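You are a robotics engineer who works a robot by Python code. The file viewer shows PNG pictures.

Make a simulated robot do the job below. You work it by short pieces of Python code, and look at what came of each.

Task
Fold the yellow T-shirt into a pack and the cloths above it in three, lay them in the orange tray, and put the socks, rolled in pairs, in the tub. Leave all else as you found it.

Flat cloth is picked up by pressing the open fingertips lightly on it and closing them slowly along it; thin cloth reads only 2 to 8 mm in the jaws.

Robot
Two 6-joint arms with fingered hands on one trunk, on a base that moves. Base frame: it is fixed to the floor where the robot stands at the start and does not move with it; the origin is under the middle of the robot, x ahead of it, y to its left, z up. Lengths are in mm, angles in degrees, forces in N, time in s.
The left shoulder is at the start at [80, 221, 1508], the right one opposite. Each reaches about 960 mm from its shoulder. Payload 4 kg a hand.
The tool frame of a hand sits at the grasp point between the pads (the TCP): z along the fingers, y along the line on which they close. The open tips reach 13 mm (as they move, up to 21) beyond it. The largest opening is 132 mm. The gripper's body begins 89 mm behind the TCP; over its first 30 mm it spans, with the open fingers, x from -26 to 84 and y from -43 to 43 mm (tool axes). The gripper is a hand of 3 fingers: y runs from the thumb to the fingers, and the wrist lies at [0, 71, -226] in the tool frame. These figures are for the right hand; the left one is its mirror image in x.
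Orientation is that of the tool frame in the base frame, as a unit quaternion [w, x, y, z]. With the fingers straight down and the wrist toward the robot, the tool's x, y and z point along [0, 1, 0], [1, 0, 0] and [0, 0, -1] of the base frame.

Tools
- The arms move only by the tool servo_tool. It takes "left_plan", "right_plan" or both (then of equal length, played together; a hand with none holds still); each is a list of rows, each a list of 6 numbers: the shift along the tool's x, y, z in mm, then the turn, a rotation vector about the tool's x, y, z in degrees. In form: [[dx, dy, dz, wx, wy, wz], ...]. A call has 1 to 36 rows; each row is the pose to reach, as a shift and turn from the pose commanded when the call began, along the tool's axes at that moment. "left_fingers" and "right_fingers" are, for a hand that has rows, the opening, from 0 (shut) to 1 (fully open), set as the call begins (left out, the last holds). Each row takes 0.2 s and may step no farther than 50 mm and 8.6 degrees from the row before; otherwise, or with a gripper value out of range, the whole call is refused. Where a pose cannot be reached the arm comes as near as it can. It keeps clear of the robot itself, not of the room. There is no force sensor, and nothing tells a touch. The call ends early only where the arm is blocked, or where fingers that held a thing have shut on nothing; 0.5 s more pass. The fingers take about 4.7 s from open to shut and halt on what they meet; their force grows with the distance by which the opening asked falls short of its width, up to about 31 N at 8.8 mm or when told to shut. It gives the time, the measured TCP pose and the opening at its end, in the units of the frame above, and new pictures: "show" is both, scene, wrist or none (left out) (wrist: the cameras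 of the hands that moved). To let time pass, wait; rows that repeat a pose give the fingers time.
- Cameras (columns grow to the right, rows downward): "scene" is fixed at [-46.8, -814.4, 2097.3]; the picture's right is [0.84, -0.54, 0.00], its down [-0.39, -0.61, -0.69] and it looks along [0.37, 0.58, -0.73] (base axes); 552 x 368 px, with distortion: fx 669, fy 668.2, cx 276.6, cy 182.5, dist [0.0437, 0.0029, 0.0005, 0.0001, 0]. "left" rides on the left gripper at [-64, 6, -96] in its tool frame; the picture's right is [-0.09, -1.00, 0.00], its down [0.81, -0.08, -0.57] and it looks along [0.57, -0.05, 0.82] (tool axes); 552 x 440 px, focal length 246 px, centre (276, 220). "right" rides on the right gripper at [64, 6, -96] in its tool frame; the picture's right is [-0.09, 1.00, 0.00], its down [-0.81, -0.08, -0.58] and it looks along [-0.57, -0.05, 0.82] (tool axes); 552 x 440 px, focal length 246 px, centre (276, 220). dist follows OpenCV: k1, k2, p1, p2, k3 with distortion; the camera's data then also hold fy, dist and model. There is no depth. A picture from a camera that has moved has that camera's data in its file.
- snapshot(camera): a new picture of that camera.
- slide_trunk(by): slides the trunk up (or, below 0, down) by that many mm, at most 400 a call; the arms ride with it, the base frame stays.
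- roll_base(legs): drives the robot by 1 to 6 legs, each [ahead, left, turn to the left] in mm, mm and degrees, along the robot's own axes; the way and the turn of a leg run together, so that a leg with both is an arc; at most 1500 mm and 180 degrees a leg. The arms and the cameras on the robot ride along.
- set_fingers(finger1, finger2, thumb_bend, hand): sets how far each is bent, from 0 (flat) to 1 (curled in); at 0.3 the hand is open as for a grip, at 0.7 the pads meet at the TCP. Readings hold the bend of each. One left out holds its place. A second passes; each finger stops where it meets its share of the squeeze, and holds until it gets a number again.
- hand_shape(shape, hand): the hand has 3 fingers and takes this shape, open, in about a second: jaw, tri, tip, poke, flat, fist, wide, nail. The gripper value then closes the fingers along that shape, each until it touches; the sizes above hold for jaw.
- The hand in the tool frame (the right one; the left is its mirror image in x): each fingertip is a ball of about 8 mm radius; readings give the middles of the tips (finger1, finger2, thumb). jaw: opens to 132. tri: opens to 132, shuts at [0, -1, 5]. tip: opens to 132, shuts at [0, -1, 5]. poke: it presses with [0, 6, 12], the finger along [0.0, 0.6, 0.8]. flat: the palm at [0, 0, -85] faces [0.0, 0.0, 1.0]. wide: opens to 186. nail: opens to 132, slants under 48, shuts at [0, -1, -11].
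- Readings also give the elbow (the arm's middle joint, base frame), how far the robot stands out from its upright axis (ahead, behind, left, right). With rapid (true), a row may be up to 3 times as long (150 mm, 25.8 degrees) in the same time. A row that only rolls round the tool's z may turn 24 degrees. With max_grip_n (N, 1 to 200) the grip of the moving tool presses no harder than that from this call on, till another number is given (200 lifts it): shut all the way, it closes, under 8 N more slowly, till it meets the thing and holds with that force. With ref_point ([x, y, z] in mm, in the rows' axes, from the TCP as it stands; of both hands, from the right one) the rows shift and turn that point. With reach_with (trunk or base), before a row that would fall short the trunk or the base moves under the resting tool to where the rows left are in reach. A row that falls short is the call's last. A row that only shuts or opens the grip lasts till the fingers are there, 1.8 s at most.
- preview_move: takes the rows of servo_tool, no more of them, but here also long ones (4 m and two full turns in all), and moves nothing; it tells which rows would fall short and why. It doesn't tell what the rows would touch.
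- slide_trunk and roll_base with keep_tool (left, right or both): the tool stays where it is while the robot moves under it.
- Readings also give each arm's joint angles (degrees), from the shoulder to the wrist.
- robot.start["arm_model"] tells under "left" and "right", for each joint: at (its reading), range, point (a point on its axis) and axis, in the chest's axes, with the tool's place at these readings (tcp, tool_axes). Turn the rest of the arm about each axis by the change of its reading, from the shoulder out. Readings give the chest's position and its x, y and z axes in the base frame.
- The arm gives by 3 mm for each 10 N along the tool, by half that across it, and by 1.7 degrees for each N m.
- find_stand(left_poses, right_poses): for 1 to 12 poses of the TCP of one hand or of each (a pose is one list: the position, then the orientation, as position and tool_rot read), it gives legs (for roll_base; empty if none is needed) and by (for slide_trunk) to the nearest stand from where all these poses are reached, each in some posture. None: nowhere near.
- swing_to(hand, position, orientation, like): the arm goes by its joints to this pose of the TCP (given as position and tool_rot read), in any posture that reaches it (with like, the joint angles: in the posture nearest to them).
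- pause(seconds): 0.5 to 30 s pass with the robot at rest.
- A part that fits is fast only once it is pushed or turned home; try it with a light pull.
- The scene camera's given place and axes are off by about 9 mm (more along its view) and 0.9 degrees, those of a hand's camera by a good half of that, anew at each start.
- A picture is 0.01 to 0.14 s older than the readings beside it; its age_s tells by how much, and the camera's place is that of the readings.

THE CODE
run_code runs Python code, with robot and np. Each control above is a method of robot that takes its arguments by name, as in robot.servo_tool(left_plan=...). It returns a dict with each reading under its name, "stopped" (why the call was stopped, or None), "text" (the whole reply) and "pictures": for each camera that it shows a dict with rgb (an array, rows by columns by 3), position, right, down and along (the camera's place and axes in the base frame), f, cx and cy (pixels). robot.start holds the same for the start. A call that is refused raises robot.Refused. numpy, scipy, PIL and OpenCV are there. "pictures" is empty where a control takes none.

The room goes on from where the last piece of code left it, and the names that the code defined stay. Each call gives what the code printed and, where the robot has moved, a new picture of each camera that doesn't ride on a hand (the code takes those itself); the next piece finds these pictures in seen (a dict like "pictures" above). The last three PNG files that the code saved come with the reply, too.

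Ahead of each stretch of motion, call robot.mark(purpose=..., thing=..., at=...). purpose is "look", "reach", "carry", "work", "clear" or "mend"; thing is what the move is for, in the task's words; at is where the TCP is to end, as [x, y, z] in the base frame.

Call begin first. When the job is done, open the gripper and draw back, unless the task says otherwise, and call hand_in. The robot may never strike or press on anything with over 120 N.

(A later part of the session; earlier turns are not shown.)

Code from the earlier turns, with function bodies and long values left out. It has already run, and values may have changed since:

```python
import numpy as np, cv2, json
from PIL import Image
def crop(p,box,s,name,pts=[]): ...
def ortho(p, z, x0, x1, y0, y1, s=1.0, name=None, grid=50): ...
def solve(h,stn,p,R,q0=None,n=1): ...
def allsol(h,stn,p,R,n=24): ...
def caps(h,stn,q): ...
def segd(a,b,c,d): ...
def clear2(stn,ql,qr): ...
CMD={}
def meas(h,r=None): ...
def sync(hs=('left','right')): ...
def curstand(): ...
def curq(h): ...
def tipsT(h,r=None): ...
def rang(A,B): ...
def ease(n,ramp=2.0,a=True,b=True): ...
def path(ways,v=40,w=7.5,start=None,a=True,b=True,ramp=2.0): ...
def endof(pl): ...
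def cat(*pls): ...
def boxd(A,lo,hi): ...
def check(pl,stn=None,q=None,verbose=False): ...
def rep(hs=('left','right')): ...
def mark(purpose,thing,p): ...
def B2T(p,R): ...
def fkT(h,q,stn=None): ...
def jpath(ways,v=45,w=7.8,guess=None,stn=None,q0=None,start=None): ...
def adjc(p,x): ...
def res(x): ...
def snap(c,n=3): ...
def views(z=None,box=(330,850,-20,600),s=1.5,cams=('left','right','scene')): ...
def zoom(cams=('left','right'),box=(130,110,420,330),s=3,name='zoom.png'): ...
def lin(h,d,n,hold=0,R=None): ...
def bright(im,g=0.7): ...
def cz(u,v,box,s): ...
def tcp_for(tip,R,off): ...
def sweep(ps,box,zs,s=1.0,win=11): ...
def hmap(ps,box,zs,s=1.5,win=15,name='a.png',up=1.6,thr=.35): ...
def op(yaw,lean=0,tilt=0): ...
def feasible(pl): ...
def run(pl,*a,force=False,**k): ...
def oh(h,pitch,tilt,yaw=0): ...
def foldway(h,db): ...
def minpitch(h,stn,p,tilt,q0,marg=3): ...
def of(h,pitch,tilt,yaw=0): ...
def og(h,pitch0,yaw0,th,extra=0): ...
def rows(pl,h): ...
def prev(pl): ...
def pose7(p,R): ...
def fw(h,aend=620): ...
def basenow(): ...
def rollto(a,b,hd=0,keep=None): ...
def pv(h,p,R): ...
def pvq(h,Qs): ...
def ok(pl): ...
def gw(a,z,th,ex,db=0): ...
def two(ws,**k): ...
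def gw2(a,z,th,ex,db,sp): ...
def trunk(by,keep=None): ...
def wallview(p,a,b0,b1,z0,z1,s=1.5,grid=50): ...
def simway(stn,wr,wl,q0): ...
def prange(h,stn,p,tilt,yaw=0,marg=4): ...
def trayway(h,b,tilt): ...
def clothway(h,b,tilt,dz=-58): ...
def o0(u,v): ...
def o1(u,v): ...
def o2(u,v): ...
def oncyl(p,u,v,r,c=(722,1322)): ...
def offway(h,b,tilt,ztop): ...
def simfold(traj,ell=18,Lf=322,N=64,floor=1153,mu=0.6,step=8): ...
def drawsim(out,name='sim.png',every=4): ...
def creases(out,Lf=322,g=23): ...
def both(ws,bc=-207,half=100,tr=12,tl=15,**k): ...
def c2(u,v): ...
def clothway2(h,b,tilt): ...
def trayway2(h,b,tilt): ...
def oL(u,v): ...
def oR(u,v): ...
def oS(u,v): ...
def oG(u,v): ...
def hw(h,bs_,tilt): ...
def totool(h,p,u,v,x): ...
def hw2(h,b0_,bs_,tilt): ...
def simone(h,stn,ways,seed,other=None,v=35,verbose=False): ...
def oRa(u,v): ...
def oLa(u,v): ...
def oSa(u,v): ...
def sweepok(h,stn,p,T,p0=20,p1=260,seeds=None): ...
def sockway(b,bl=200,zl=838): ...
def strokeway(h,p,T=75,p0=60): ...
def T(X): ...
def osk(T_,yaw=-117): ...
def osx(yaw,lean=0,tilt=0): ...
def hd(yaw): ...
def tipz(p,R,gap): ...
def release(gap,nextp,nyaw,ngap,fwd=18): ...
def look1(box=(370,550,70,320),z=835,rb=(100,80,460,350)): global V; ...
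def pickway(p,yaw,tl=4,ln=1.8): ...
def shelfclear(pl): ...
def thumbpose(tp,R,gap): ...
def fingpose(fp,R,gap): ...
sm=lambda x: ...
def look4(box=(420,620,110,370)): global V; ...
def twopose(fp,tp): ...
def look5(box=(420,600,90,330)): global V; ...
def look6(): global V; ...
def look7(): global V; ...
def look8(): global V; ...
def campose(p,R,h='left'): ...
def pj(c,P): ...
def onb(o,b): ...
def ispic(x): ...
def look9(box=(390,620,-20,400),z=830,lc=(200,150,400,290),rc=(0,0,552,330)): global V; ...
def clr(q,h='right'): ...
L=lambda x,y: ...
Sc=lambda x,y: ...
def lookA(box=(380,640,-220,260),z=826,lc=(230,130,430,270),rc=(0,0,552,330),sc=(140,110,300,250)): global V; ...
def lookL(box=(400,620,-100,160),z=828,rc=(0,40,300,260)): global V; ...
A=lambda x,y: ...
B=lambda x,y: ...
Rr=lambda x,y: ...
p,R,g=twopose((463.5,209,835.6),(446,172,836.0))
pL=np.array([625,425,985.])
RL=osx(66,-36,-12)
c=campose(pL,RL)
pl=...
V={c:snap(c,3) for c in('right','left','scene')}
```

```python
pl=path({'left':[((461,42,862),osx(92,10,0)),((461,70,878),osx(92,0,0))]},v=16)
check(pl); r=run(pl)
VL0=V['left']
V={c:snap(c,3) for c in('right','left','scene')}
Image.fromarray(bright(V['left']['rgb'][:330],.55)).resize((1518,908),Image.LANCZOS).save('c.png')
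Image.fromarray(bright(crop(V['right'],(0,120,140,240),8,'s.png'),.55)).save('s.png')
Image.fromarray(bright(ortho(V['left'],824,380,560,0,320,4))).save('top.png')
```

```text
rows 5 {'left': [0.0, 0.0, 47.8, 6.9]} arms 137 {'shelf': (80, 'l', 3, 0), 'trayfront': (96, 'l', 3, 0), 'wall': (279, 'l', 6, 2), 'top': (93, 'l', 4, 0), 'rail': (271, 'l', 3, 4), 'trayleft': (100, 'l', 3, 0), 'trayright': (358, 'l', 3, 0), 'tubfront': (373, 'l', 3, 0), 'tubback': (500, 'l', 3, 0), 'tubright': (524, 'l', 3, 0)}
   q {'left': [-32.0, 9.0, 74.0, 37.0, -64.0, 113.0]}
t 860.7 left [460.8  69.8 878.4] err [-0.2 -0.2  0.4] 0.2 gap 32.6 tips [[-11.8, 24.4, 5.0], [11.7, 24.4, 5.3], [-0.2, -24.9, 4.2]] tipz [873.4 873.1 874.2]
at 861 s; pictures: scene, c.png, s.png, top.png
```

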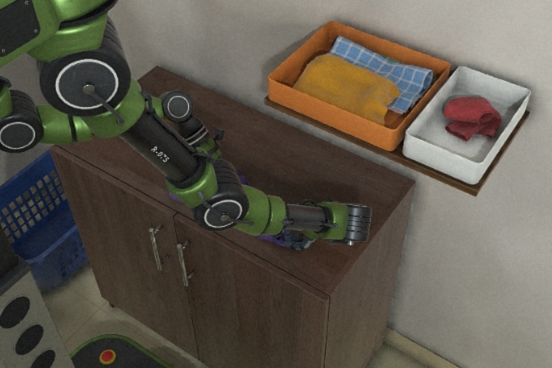

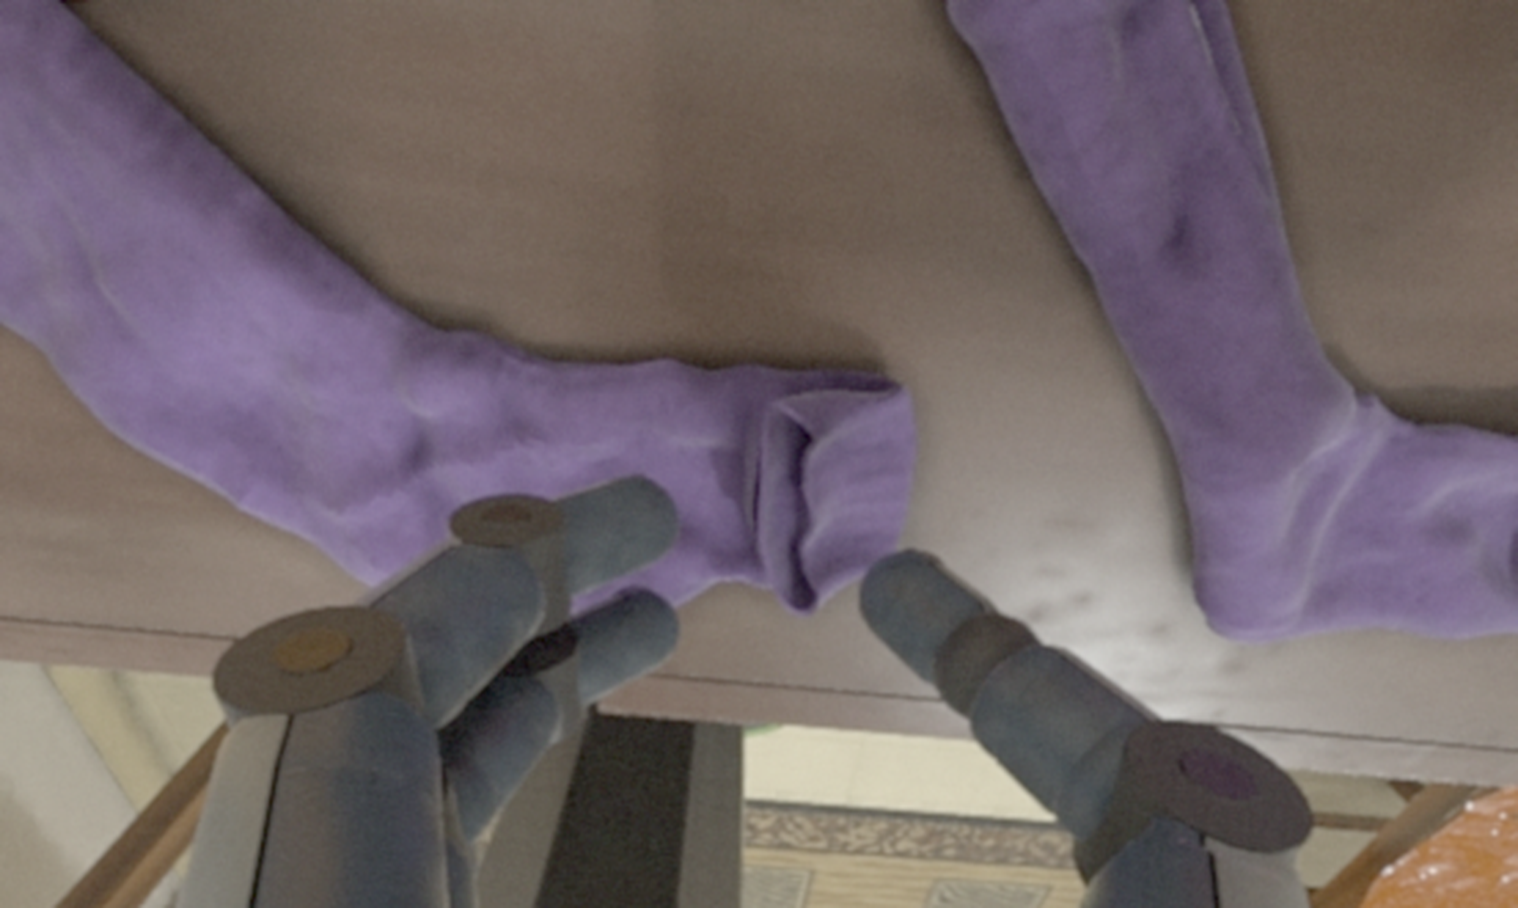

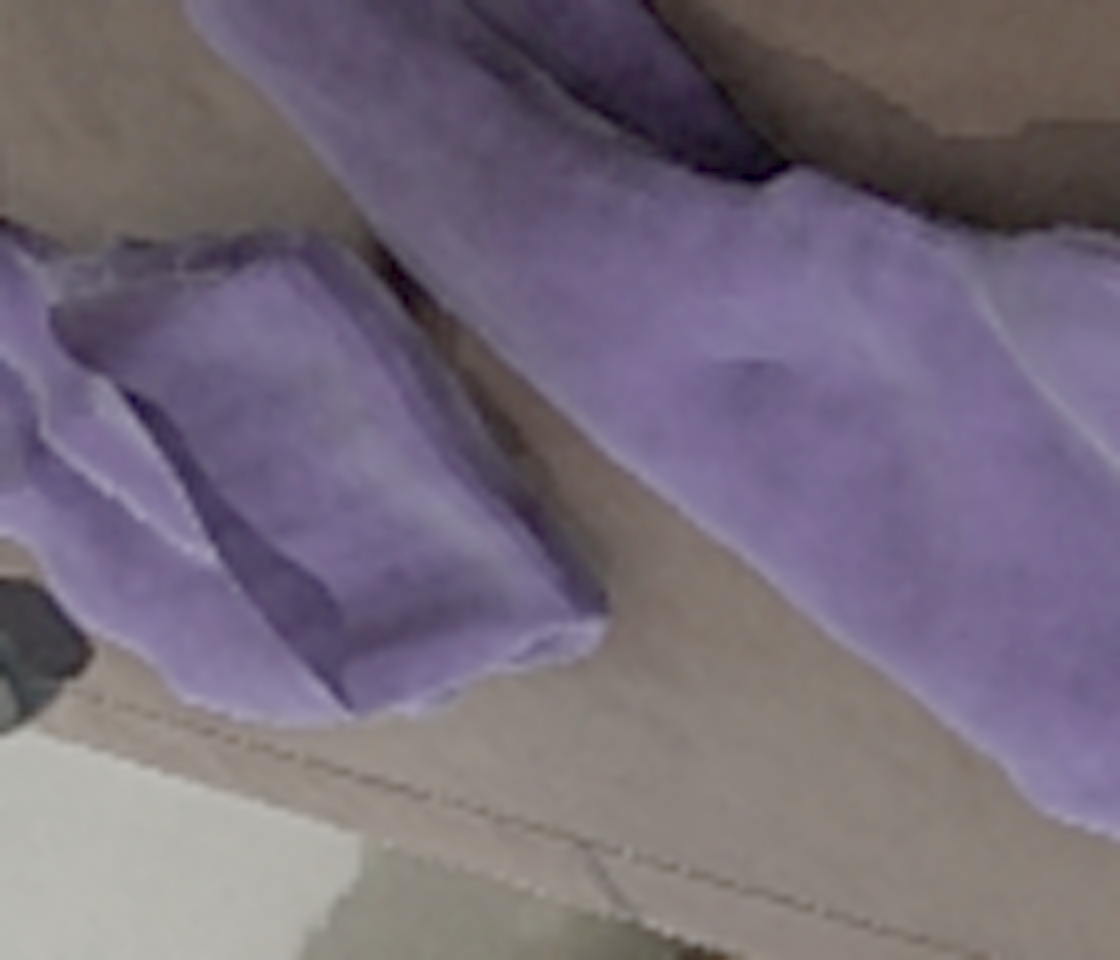

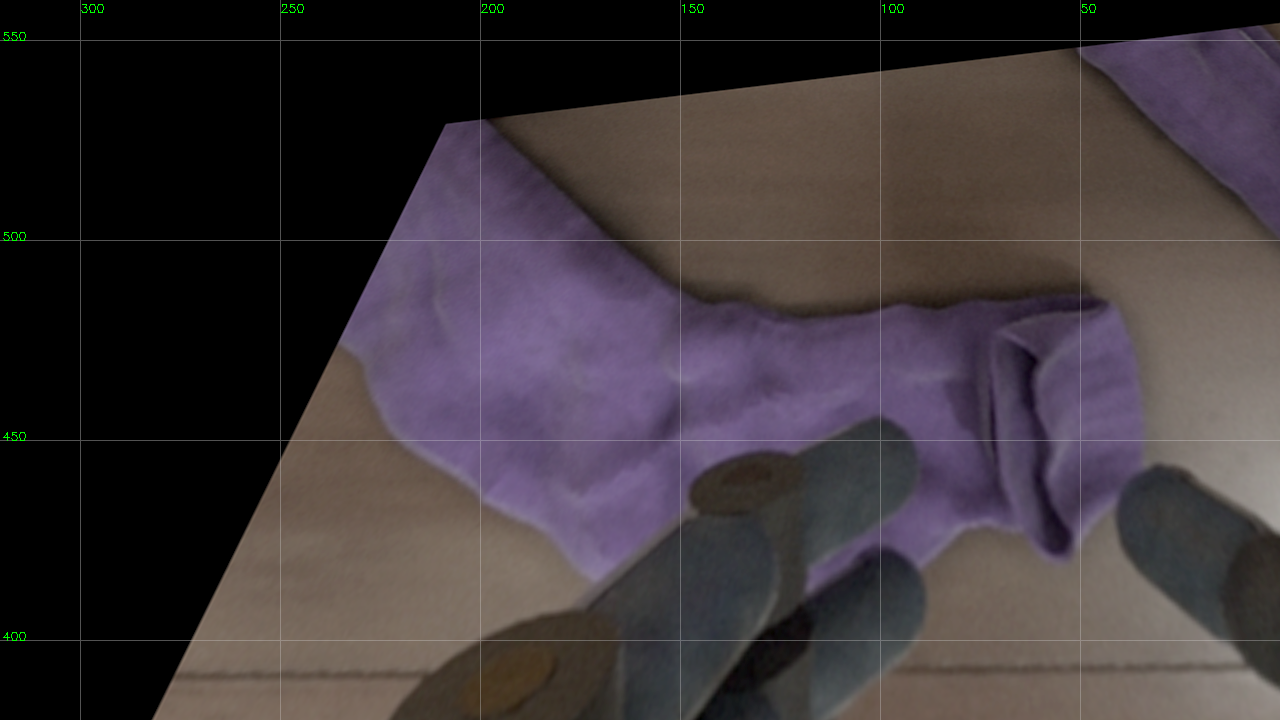

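```python
R=osx(92,-16,0); g=32.6
W1=[(fingpose((459,84,840),R,g),R),(fingpose((459,62,838),R,g),R),(fingpose((459,40,835),R,g),R),(fingpose((459,22,831.5),R,g),R)]
print([tipz(p,R,g)[:,2].round() for p,R in W1])
mark('mend','purple socks',W1[-1][0])
pl=path({'left':W1},v=[16,11,10,8]); pl['left']+= [pl['left'][-1]]*2
check(pl)
if ok(pl): r=run(pl)
V={c:snap(c,2) for c in('right','left')}
Image.fromarray(bright(V['left']['rgb'][:330],.55)).resize((1518,908),Image.LANCZOS).save('c.png')
Image.fromarray(bright(crop(V['right'],(0,100,200,260),6,'s.png'),.55)).save('s.png')
```

```text
[array([840., 840., 854.]), array([838., 838., 852.]), array([835., 835., 849.]), array([832., 832., 846.])]
rows 12 {'left': [0.0, 0.0, 53.3, 11.8]} arms 120 {'shelf': (147, 'l', 3, 9), 'trayfront': (165, 'l', 3, 11), 'wall': (280, 'l', 6, 0), 'top': (89, 'l', 4, 11), 'rail': (277, 'l', 3, 0), 'trayleft': (168, 'l', 3, 11), 'trayright': (401, 'l', 4, 9), 'tubfront': (416, 'l', 4, 11), 'tubback': (525, 'l', 6, 9), 'tubright': (557, 'l', 4, 11)}
   q {'left': [-33.0, 14.0, 57.0, 62.0, -51.0, 92.0]}
t 863.4 left [459.2  -0.2 842.9] err [-0.6 -0.2 -0.1] 0.3 gap 32.3 tips [[-11.8, 24.4, 5.0], [11.7, 24.4, 5.3], [-0.2, -24.9, 4.2]] tipz [831.4 831.2 845.6]
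at 863 s; pictures: scene, c.png, s.png
```

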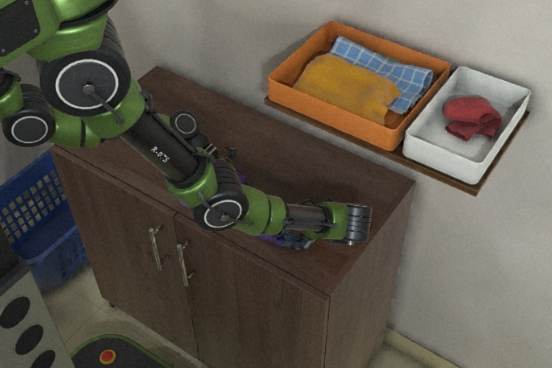

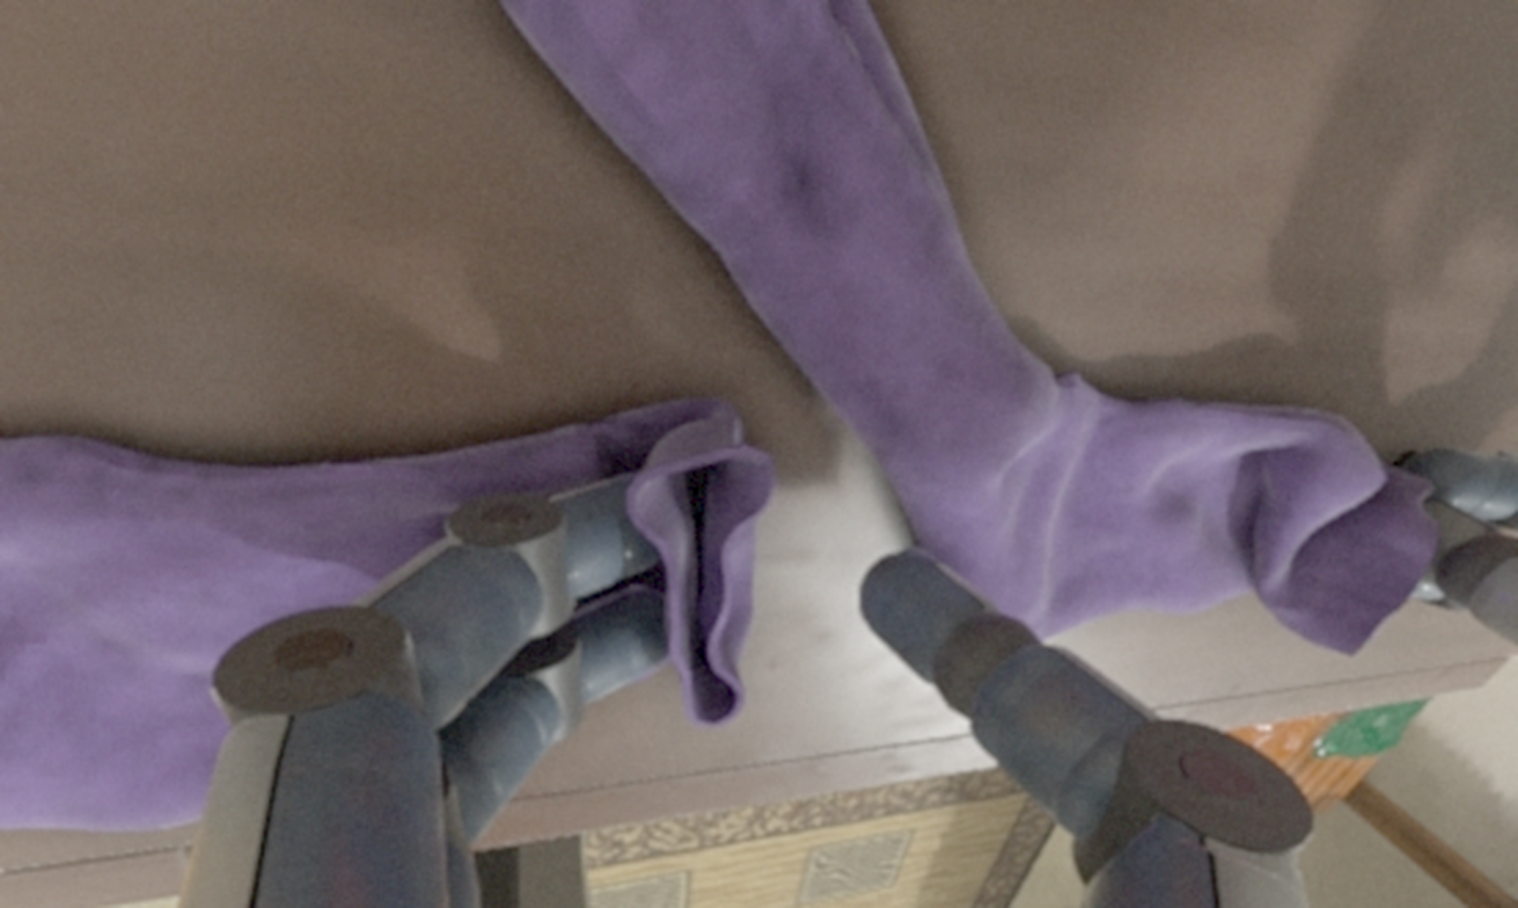

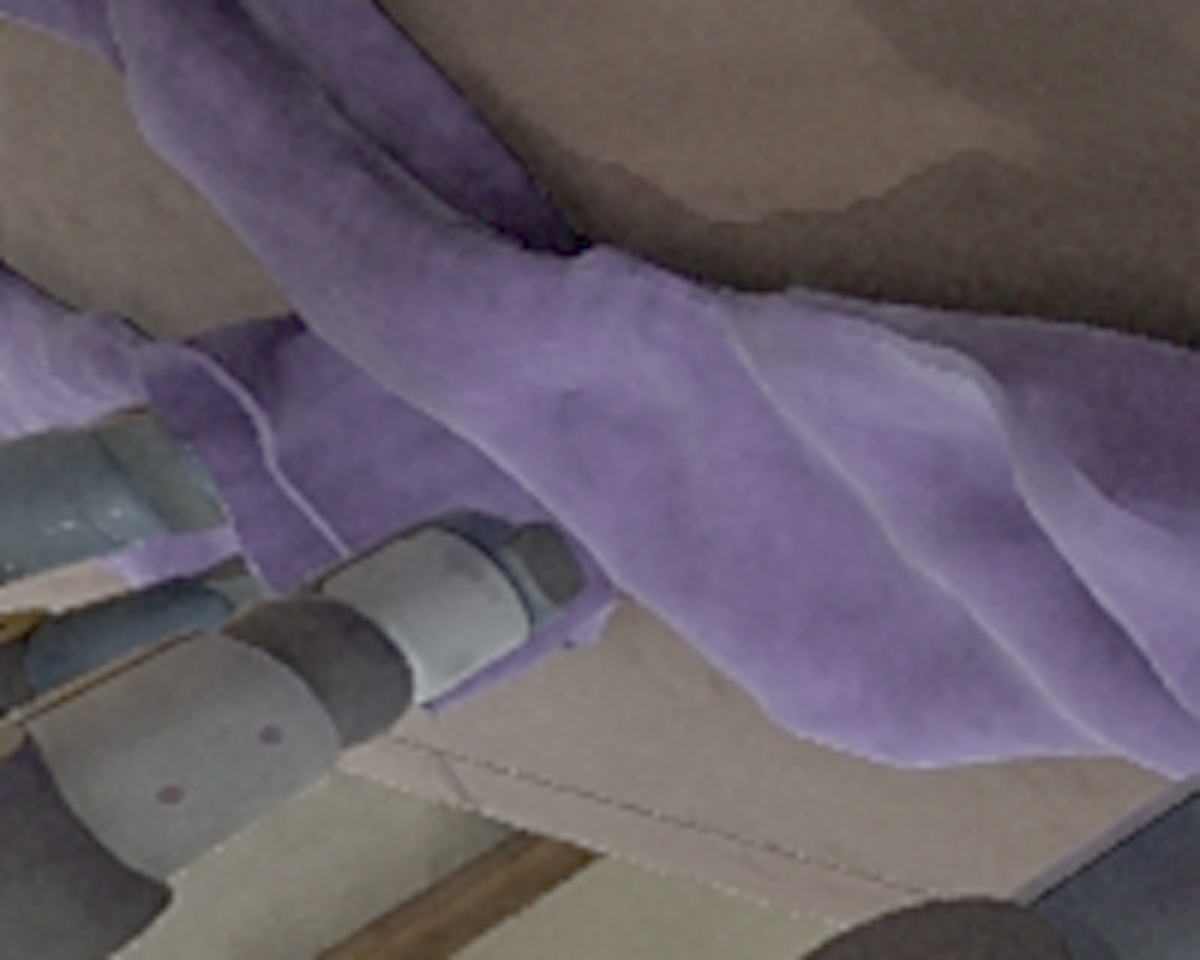

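```python
g=14
W1=[(fingpose(fp,osx(92,ln,0),gg),osx(92,ln,0)) for fp,ln,gg in[((459,19,845),-18,26),((459,7,847),-22,18),((459,-3,840),-24,14),((459,-5,831),-24,14)]]
pl=path({'left':W1},v=[9,7,6,5]); pl['left']+= [pl['left'][-1]]*3
check(pl)
if ok(pl): r=run(pl,fl=14/132)
V={c:snap(c,2) for c in('right','left')}
Image.fromarray(bright(V['left']['rgb'][:330],.55)).resize((1518,908),Image.LANCZOS).save('c.png')
Image.fromarray(bright(crop(V['right'],(0,100,200,260),6,'s.png'),.55)).save('s.png')
```

```text
rows 11 {'left': [0.0, 0.0, 49.1, 4.6]} arms 105 {'shelf': (147, 'l', 3, 0), 'trayfront': (164, 'l', 3, 0), 'wall': (281, 'l', 6, 0), 'top': (82, 'l', 4, 10), 'rail': (299, 'l', 3, 1), 'trayleft': (167, 'l', 3, 0), 'trayright': (399, 'l', 4, 1), 'tubfront': (414, 'l', 4, 1), 'tubback': (523, 'l', 6, 1), 'tubright': (556, 'l', 4, 0)}
   q {'left': [-32.0, 15.0, 51.0, 75.0, -50.0, 80.0]}
t 865.7 left [459.  -17.  840.9] err [-0.4 -0.3 -0.8] 0.4 gap 9.0 tips [[-12.1, 10.6, 4.6], [12.1, 11.9, 4.4], [-0.8, -12.6, 3.4]] tipz [832.4 832.1 842.8]
at 866 s; pictures: scene, c.png, s.png
```

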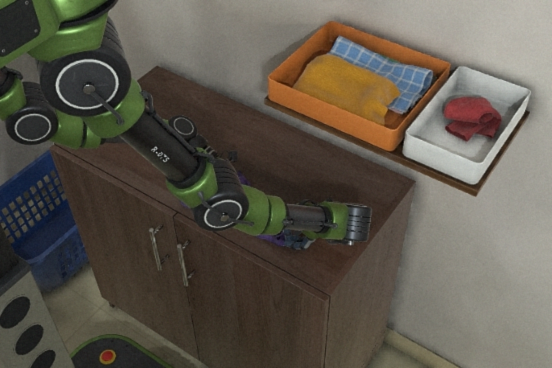

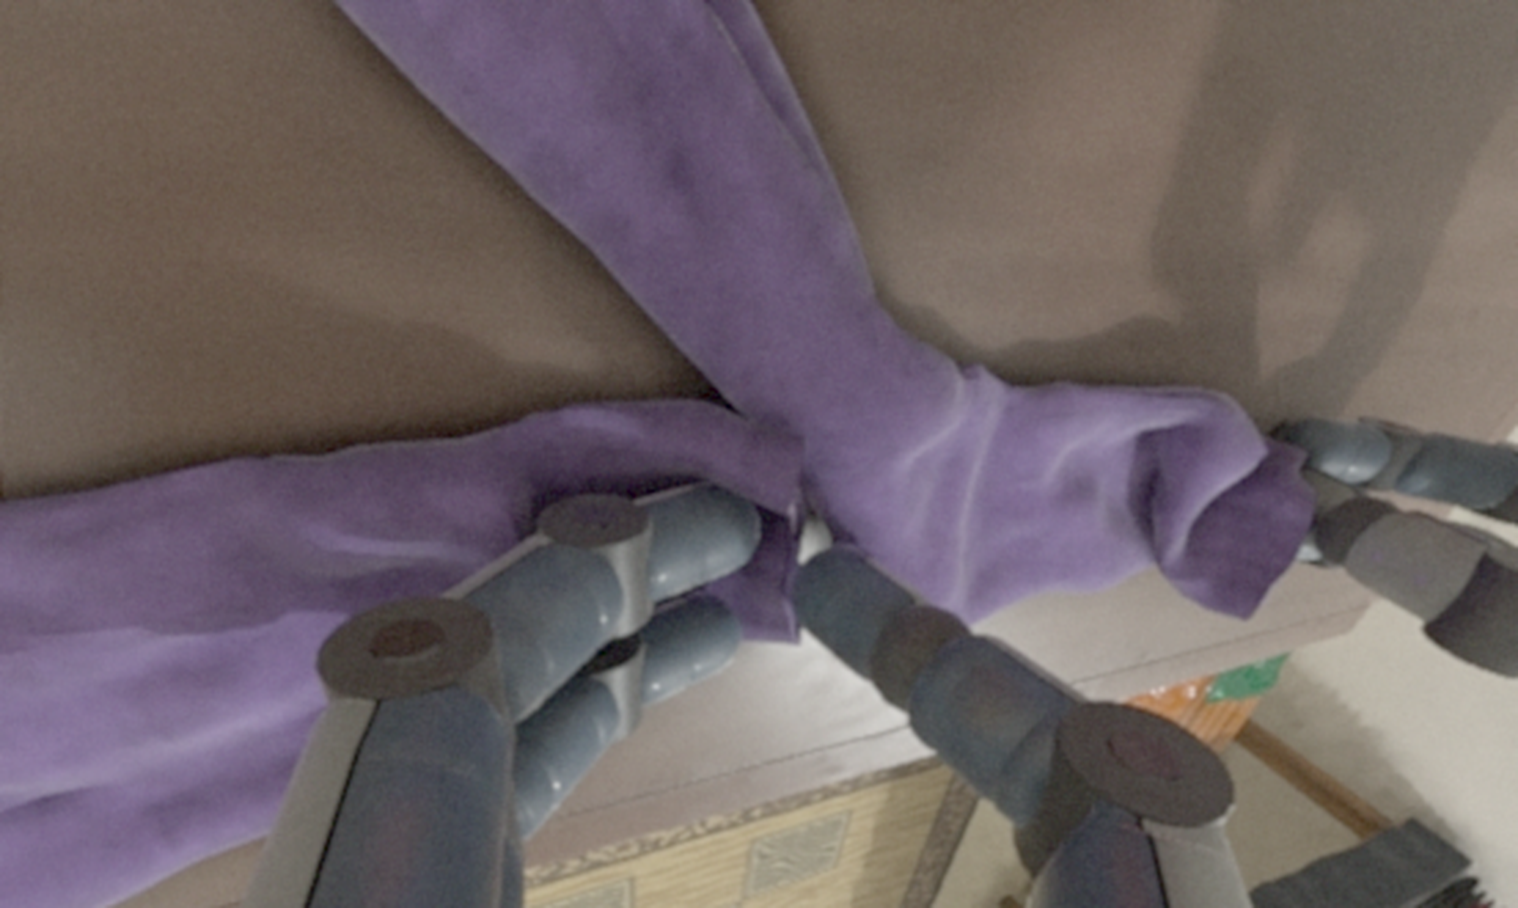

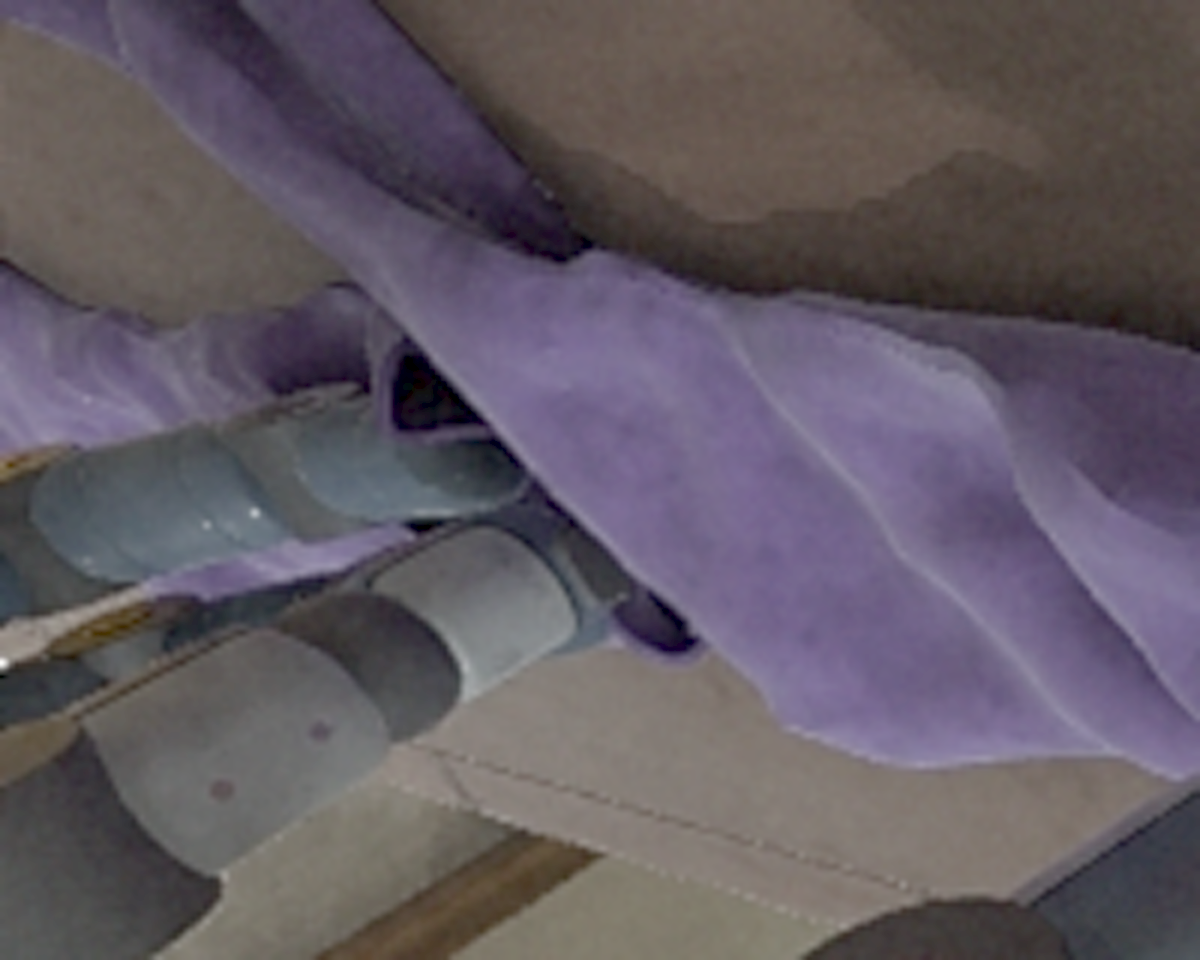

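```python
pL=np.array([612,372,985.]); RL=osx(78,-28,-10)
c=campose(pL,RL); print(c['position'],pj(c,[[560,235,825],[450,130,825],[460,-20,825],[520,260,950]]).round().tolist())
mark('clear','purple socks',pL)
pl=path({'left':[((459,-17,868),osx(92,-20,0)),((480,50,925),osx(90,-14,0)),((545,220,970),osx(84,-20,-4)),(pL,RL)]},v=[14,32,44,40],w=8)
check(pl)
if ok(pl): r=run(pl,fl=34/132)
V={c:snap(c,3) for c in('right','left','scene')}
Image.fromarray(bright(crop(V['left'],(220,80,520,280),5,'c.png'),.55)).save('c.png')
Image.fromarray(bright(crop(V['right'],(0,100,200,260),6,'s.png'),.55)).save('s.png')
Image.fromarray(bright(ortho(V['left'],824,380,620,-120,300,3))).save('top.png')
```

```text
[ 668.8  416.1 1075.5] [[313.0, 169.0], [366.0, 217.0], [425.0, 188.0], [372.0, 248.0]]
rows 15 {'left': [0.0, 0.0, 7.7, 7.8]} arms 105 {'shelf': (116, 'l', 4, 4), 'trayfront': (139, 'l', 4, 4), 'wall': (136, 'l', 6, 14), 'top': (87, 'l', 4, 0), 'rail': (118, 'l', 3, 14), 'trayleft': (141, 'l', 4, 4), 'trayright': (381, 'l', 4, 2), 'tubfront': (396, 'l', 4, 2), 'tubback': (507, 'l', 6, 3), 'tubright': (539, 'l', 4, 2)}
   q {'left': [19.0, 29.0, 53.0, 65.0, -107.0, 64.0]}
t 869.5 left [611.3 372.  985.3] err [-0.7  0.   0.3] 0.2 gap 34.2 tips [[-12.3, 24.6, 4.2], [11.9, 24.7, 4.6], [-0.3, -26.5, 4.0]] tipz [972.  967.8 994.4]
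at 869 s; pictures: scene, c.png, s.png, top.png
```

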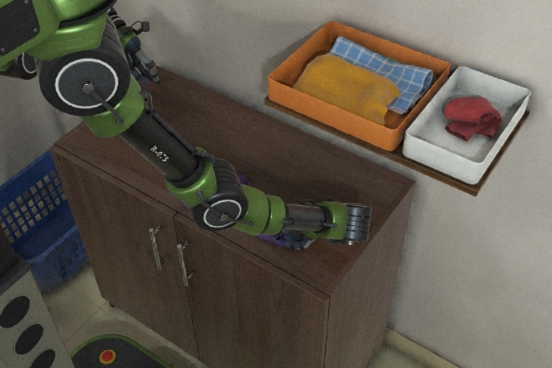

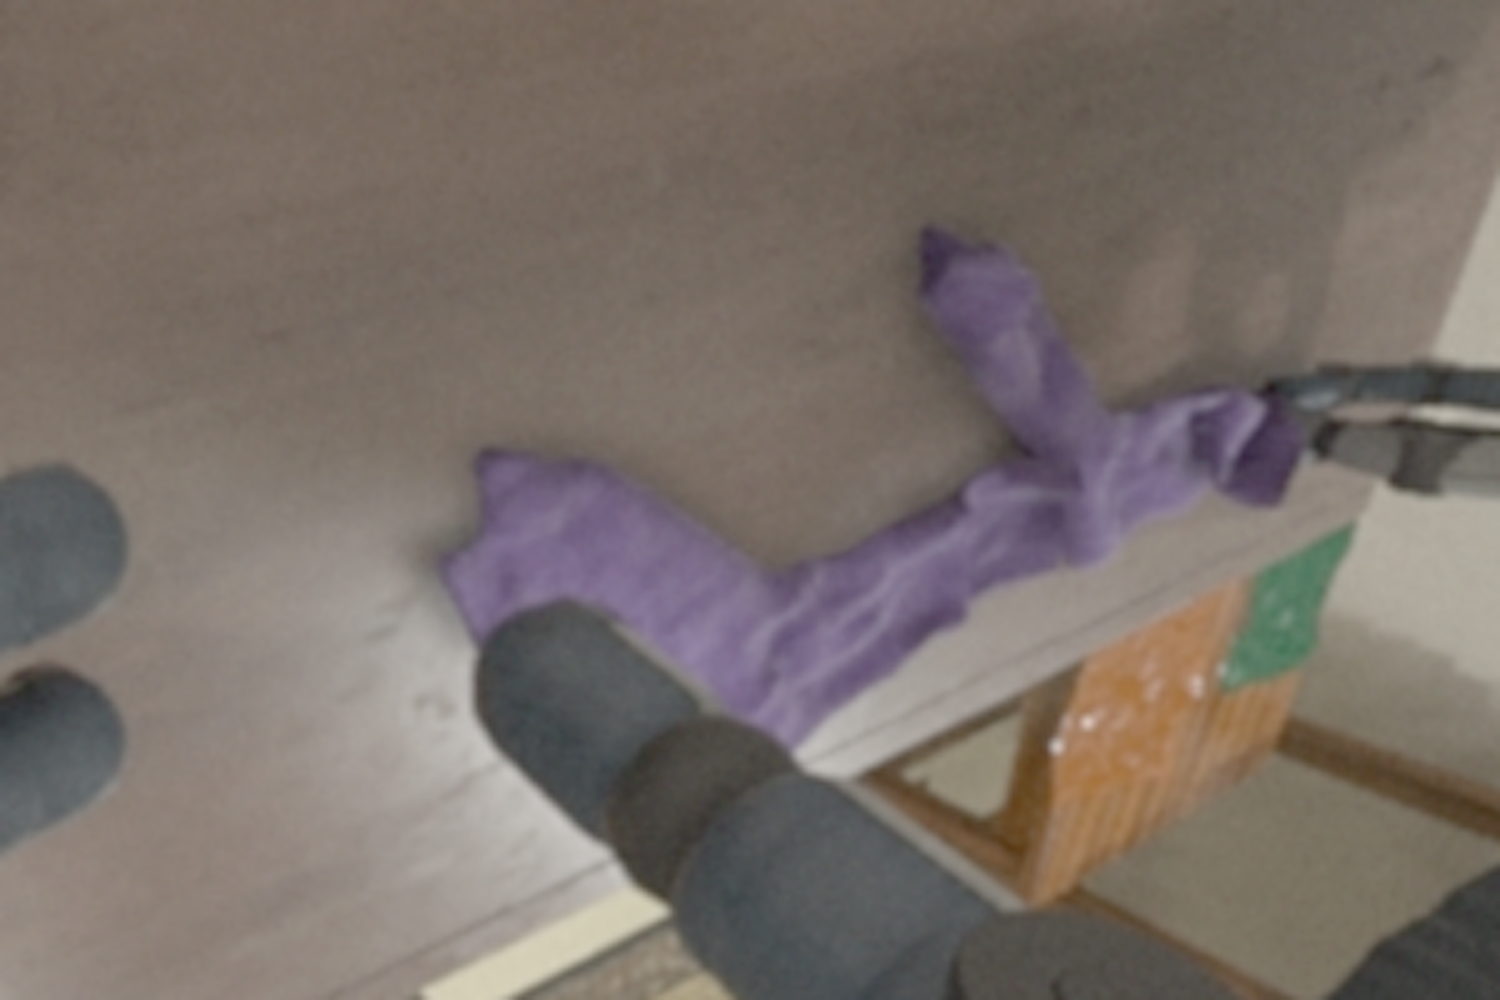

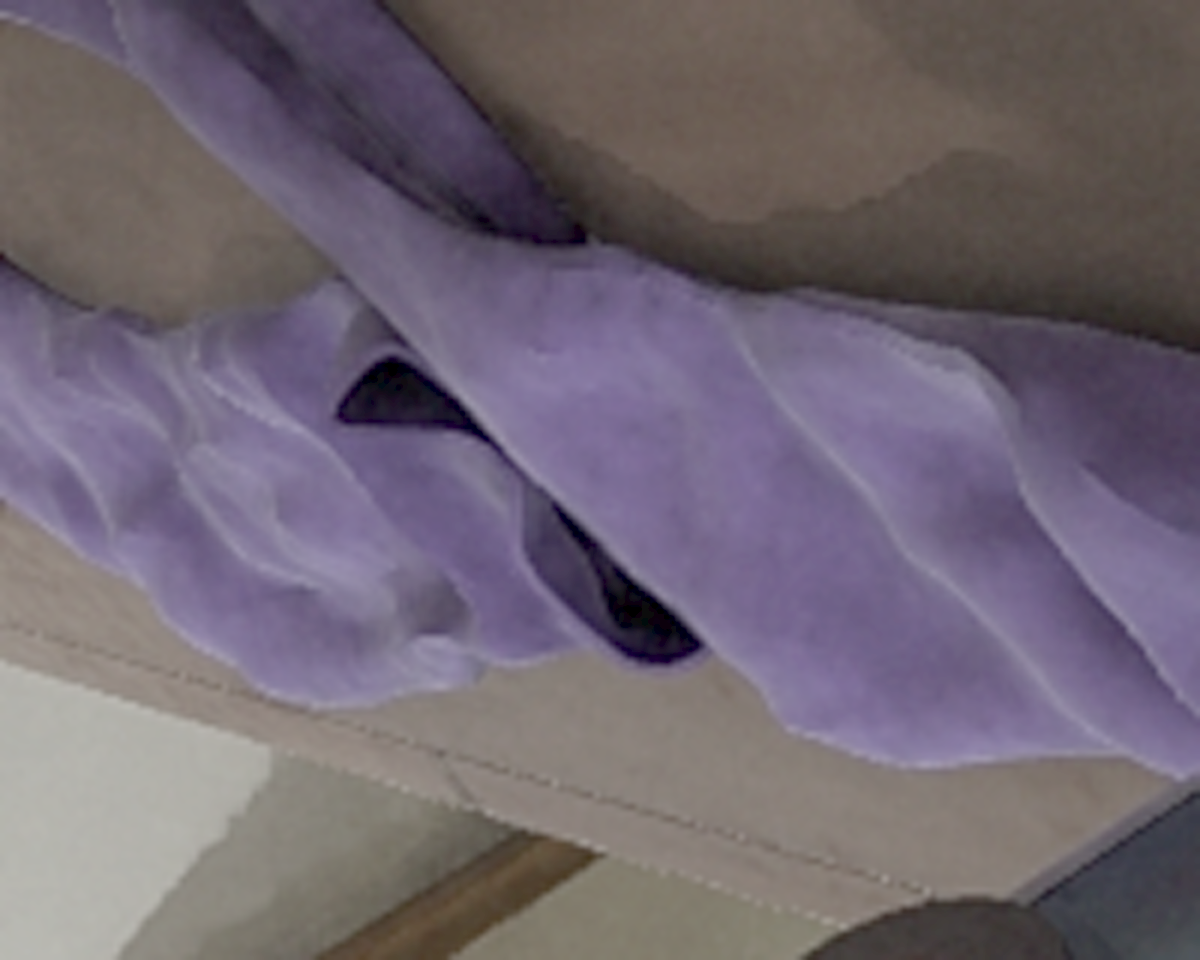

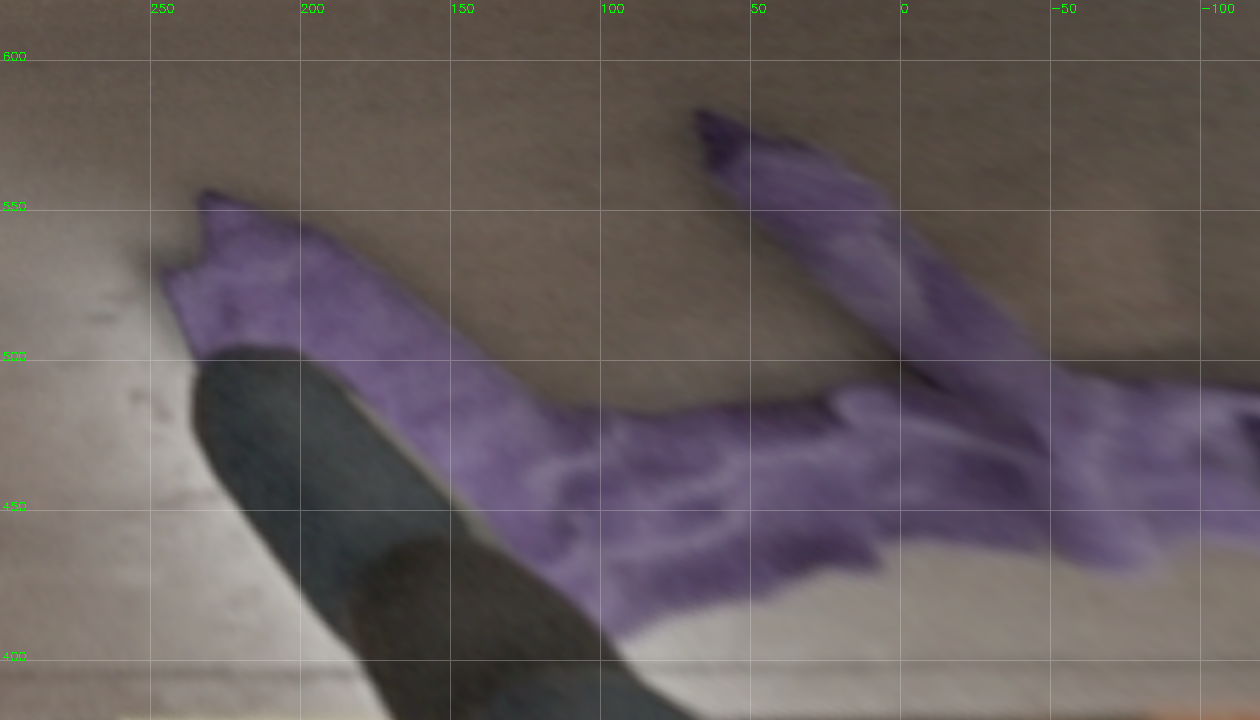

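```python
mark('mend','purple socks',(502,232,1135))
pl=path({'right':[((464,-120,892),osx(-96,-20,8)),((470,-25,990),osx(-100,-14,12)),((490,50,1105),osx(-102,-10,8)),((498,140,1145),osx(-102,-8,4)),((502,232,1135),osx(-100,-8,4))]},v=[24,32,32,28,20])
check(pl)
if ok(pl): r=run(pl)
import time
robot.pause(seconds=1.5) if False else None
V={c:snap(c,1) for c in('right','left','scene')}
Image.fromarray(bright(crop(V['left'],(260,110,552,330),5,'c.png'),.55)).save('c.png')
Image.fromarray(bright(np.hstack([crop(V['right'],(130,0,430,270),3,'s.png'),crop(V['scene'],(130,70,265,205),6,'s.png')]),.55)).save('s.png')
Image.fromarray(bright(np.vstack([ortho(V[c],824,380,620,-120,300,2.4) for c in('left','right')]))).save('top.png')
```

```text
rows 22 {'right': [0.0, 0.0, 10.5, 11.6]} arms 151 {'shelf': (11, 'r', 6, 9), 'trayfront': (19, 'r', 6, 9), 'wall': (250, 'r', 6, 21), 'top': (83, 'r', 4, 0), 'rail': (143, 'r', 6, 18), 'trayleft': (25, 'r', 6, 9), 'trayright': (100, 'r', 3, 0), 'tubfront': (104, 'r', 3, 0), 'tubback': (321, 'r', 3, 0), 'tubright': (205, 'r', 3, 0)}
   q {'right': [-29.0, 14.0, 110.0, 33.0, -87.0, 137.0]}
t 874.3 right [ 501.8  232.2 1135.5] err [-0.2  0.2  0.5] 0.3 gap 0.0 tips [[12.1, 5.3, 5.7], [-12.5, 0.4, 5.1], [0.0, -2.6, 3.2]] tipz [1130.  1129.5 1132.7]
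at 875 s; pictures: scene, c.png, s.png, top.png
```

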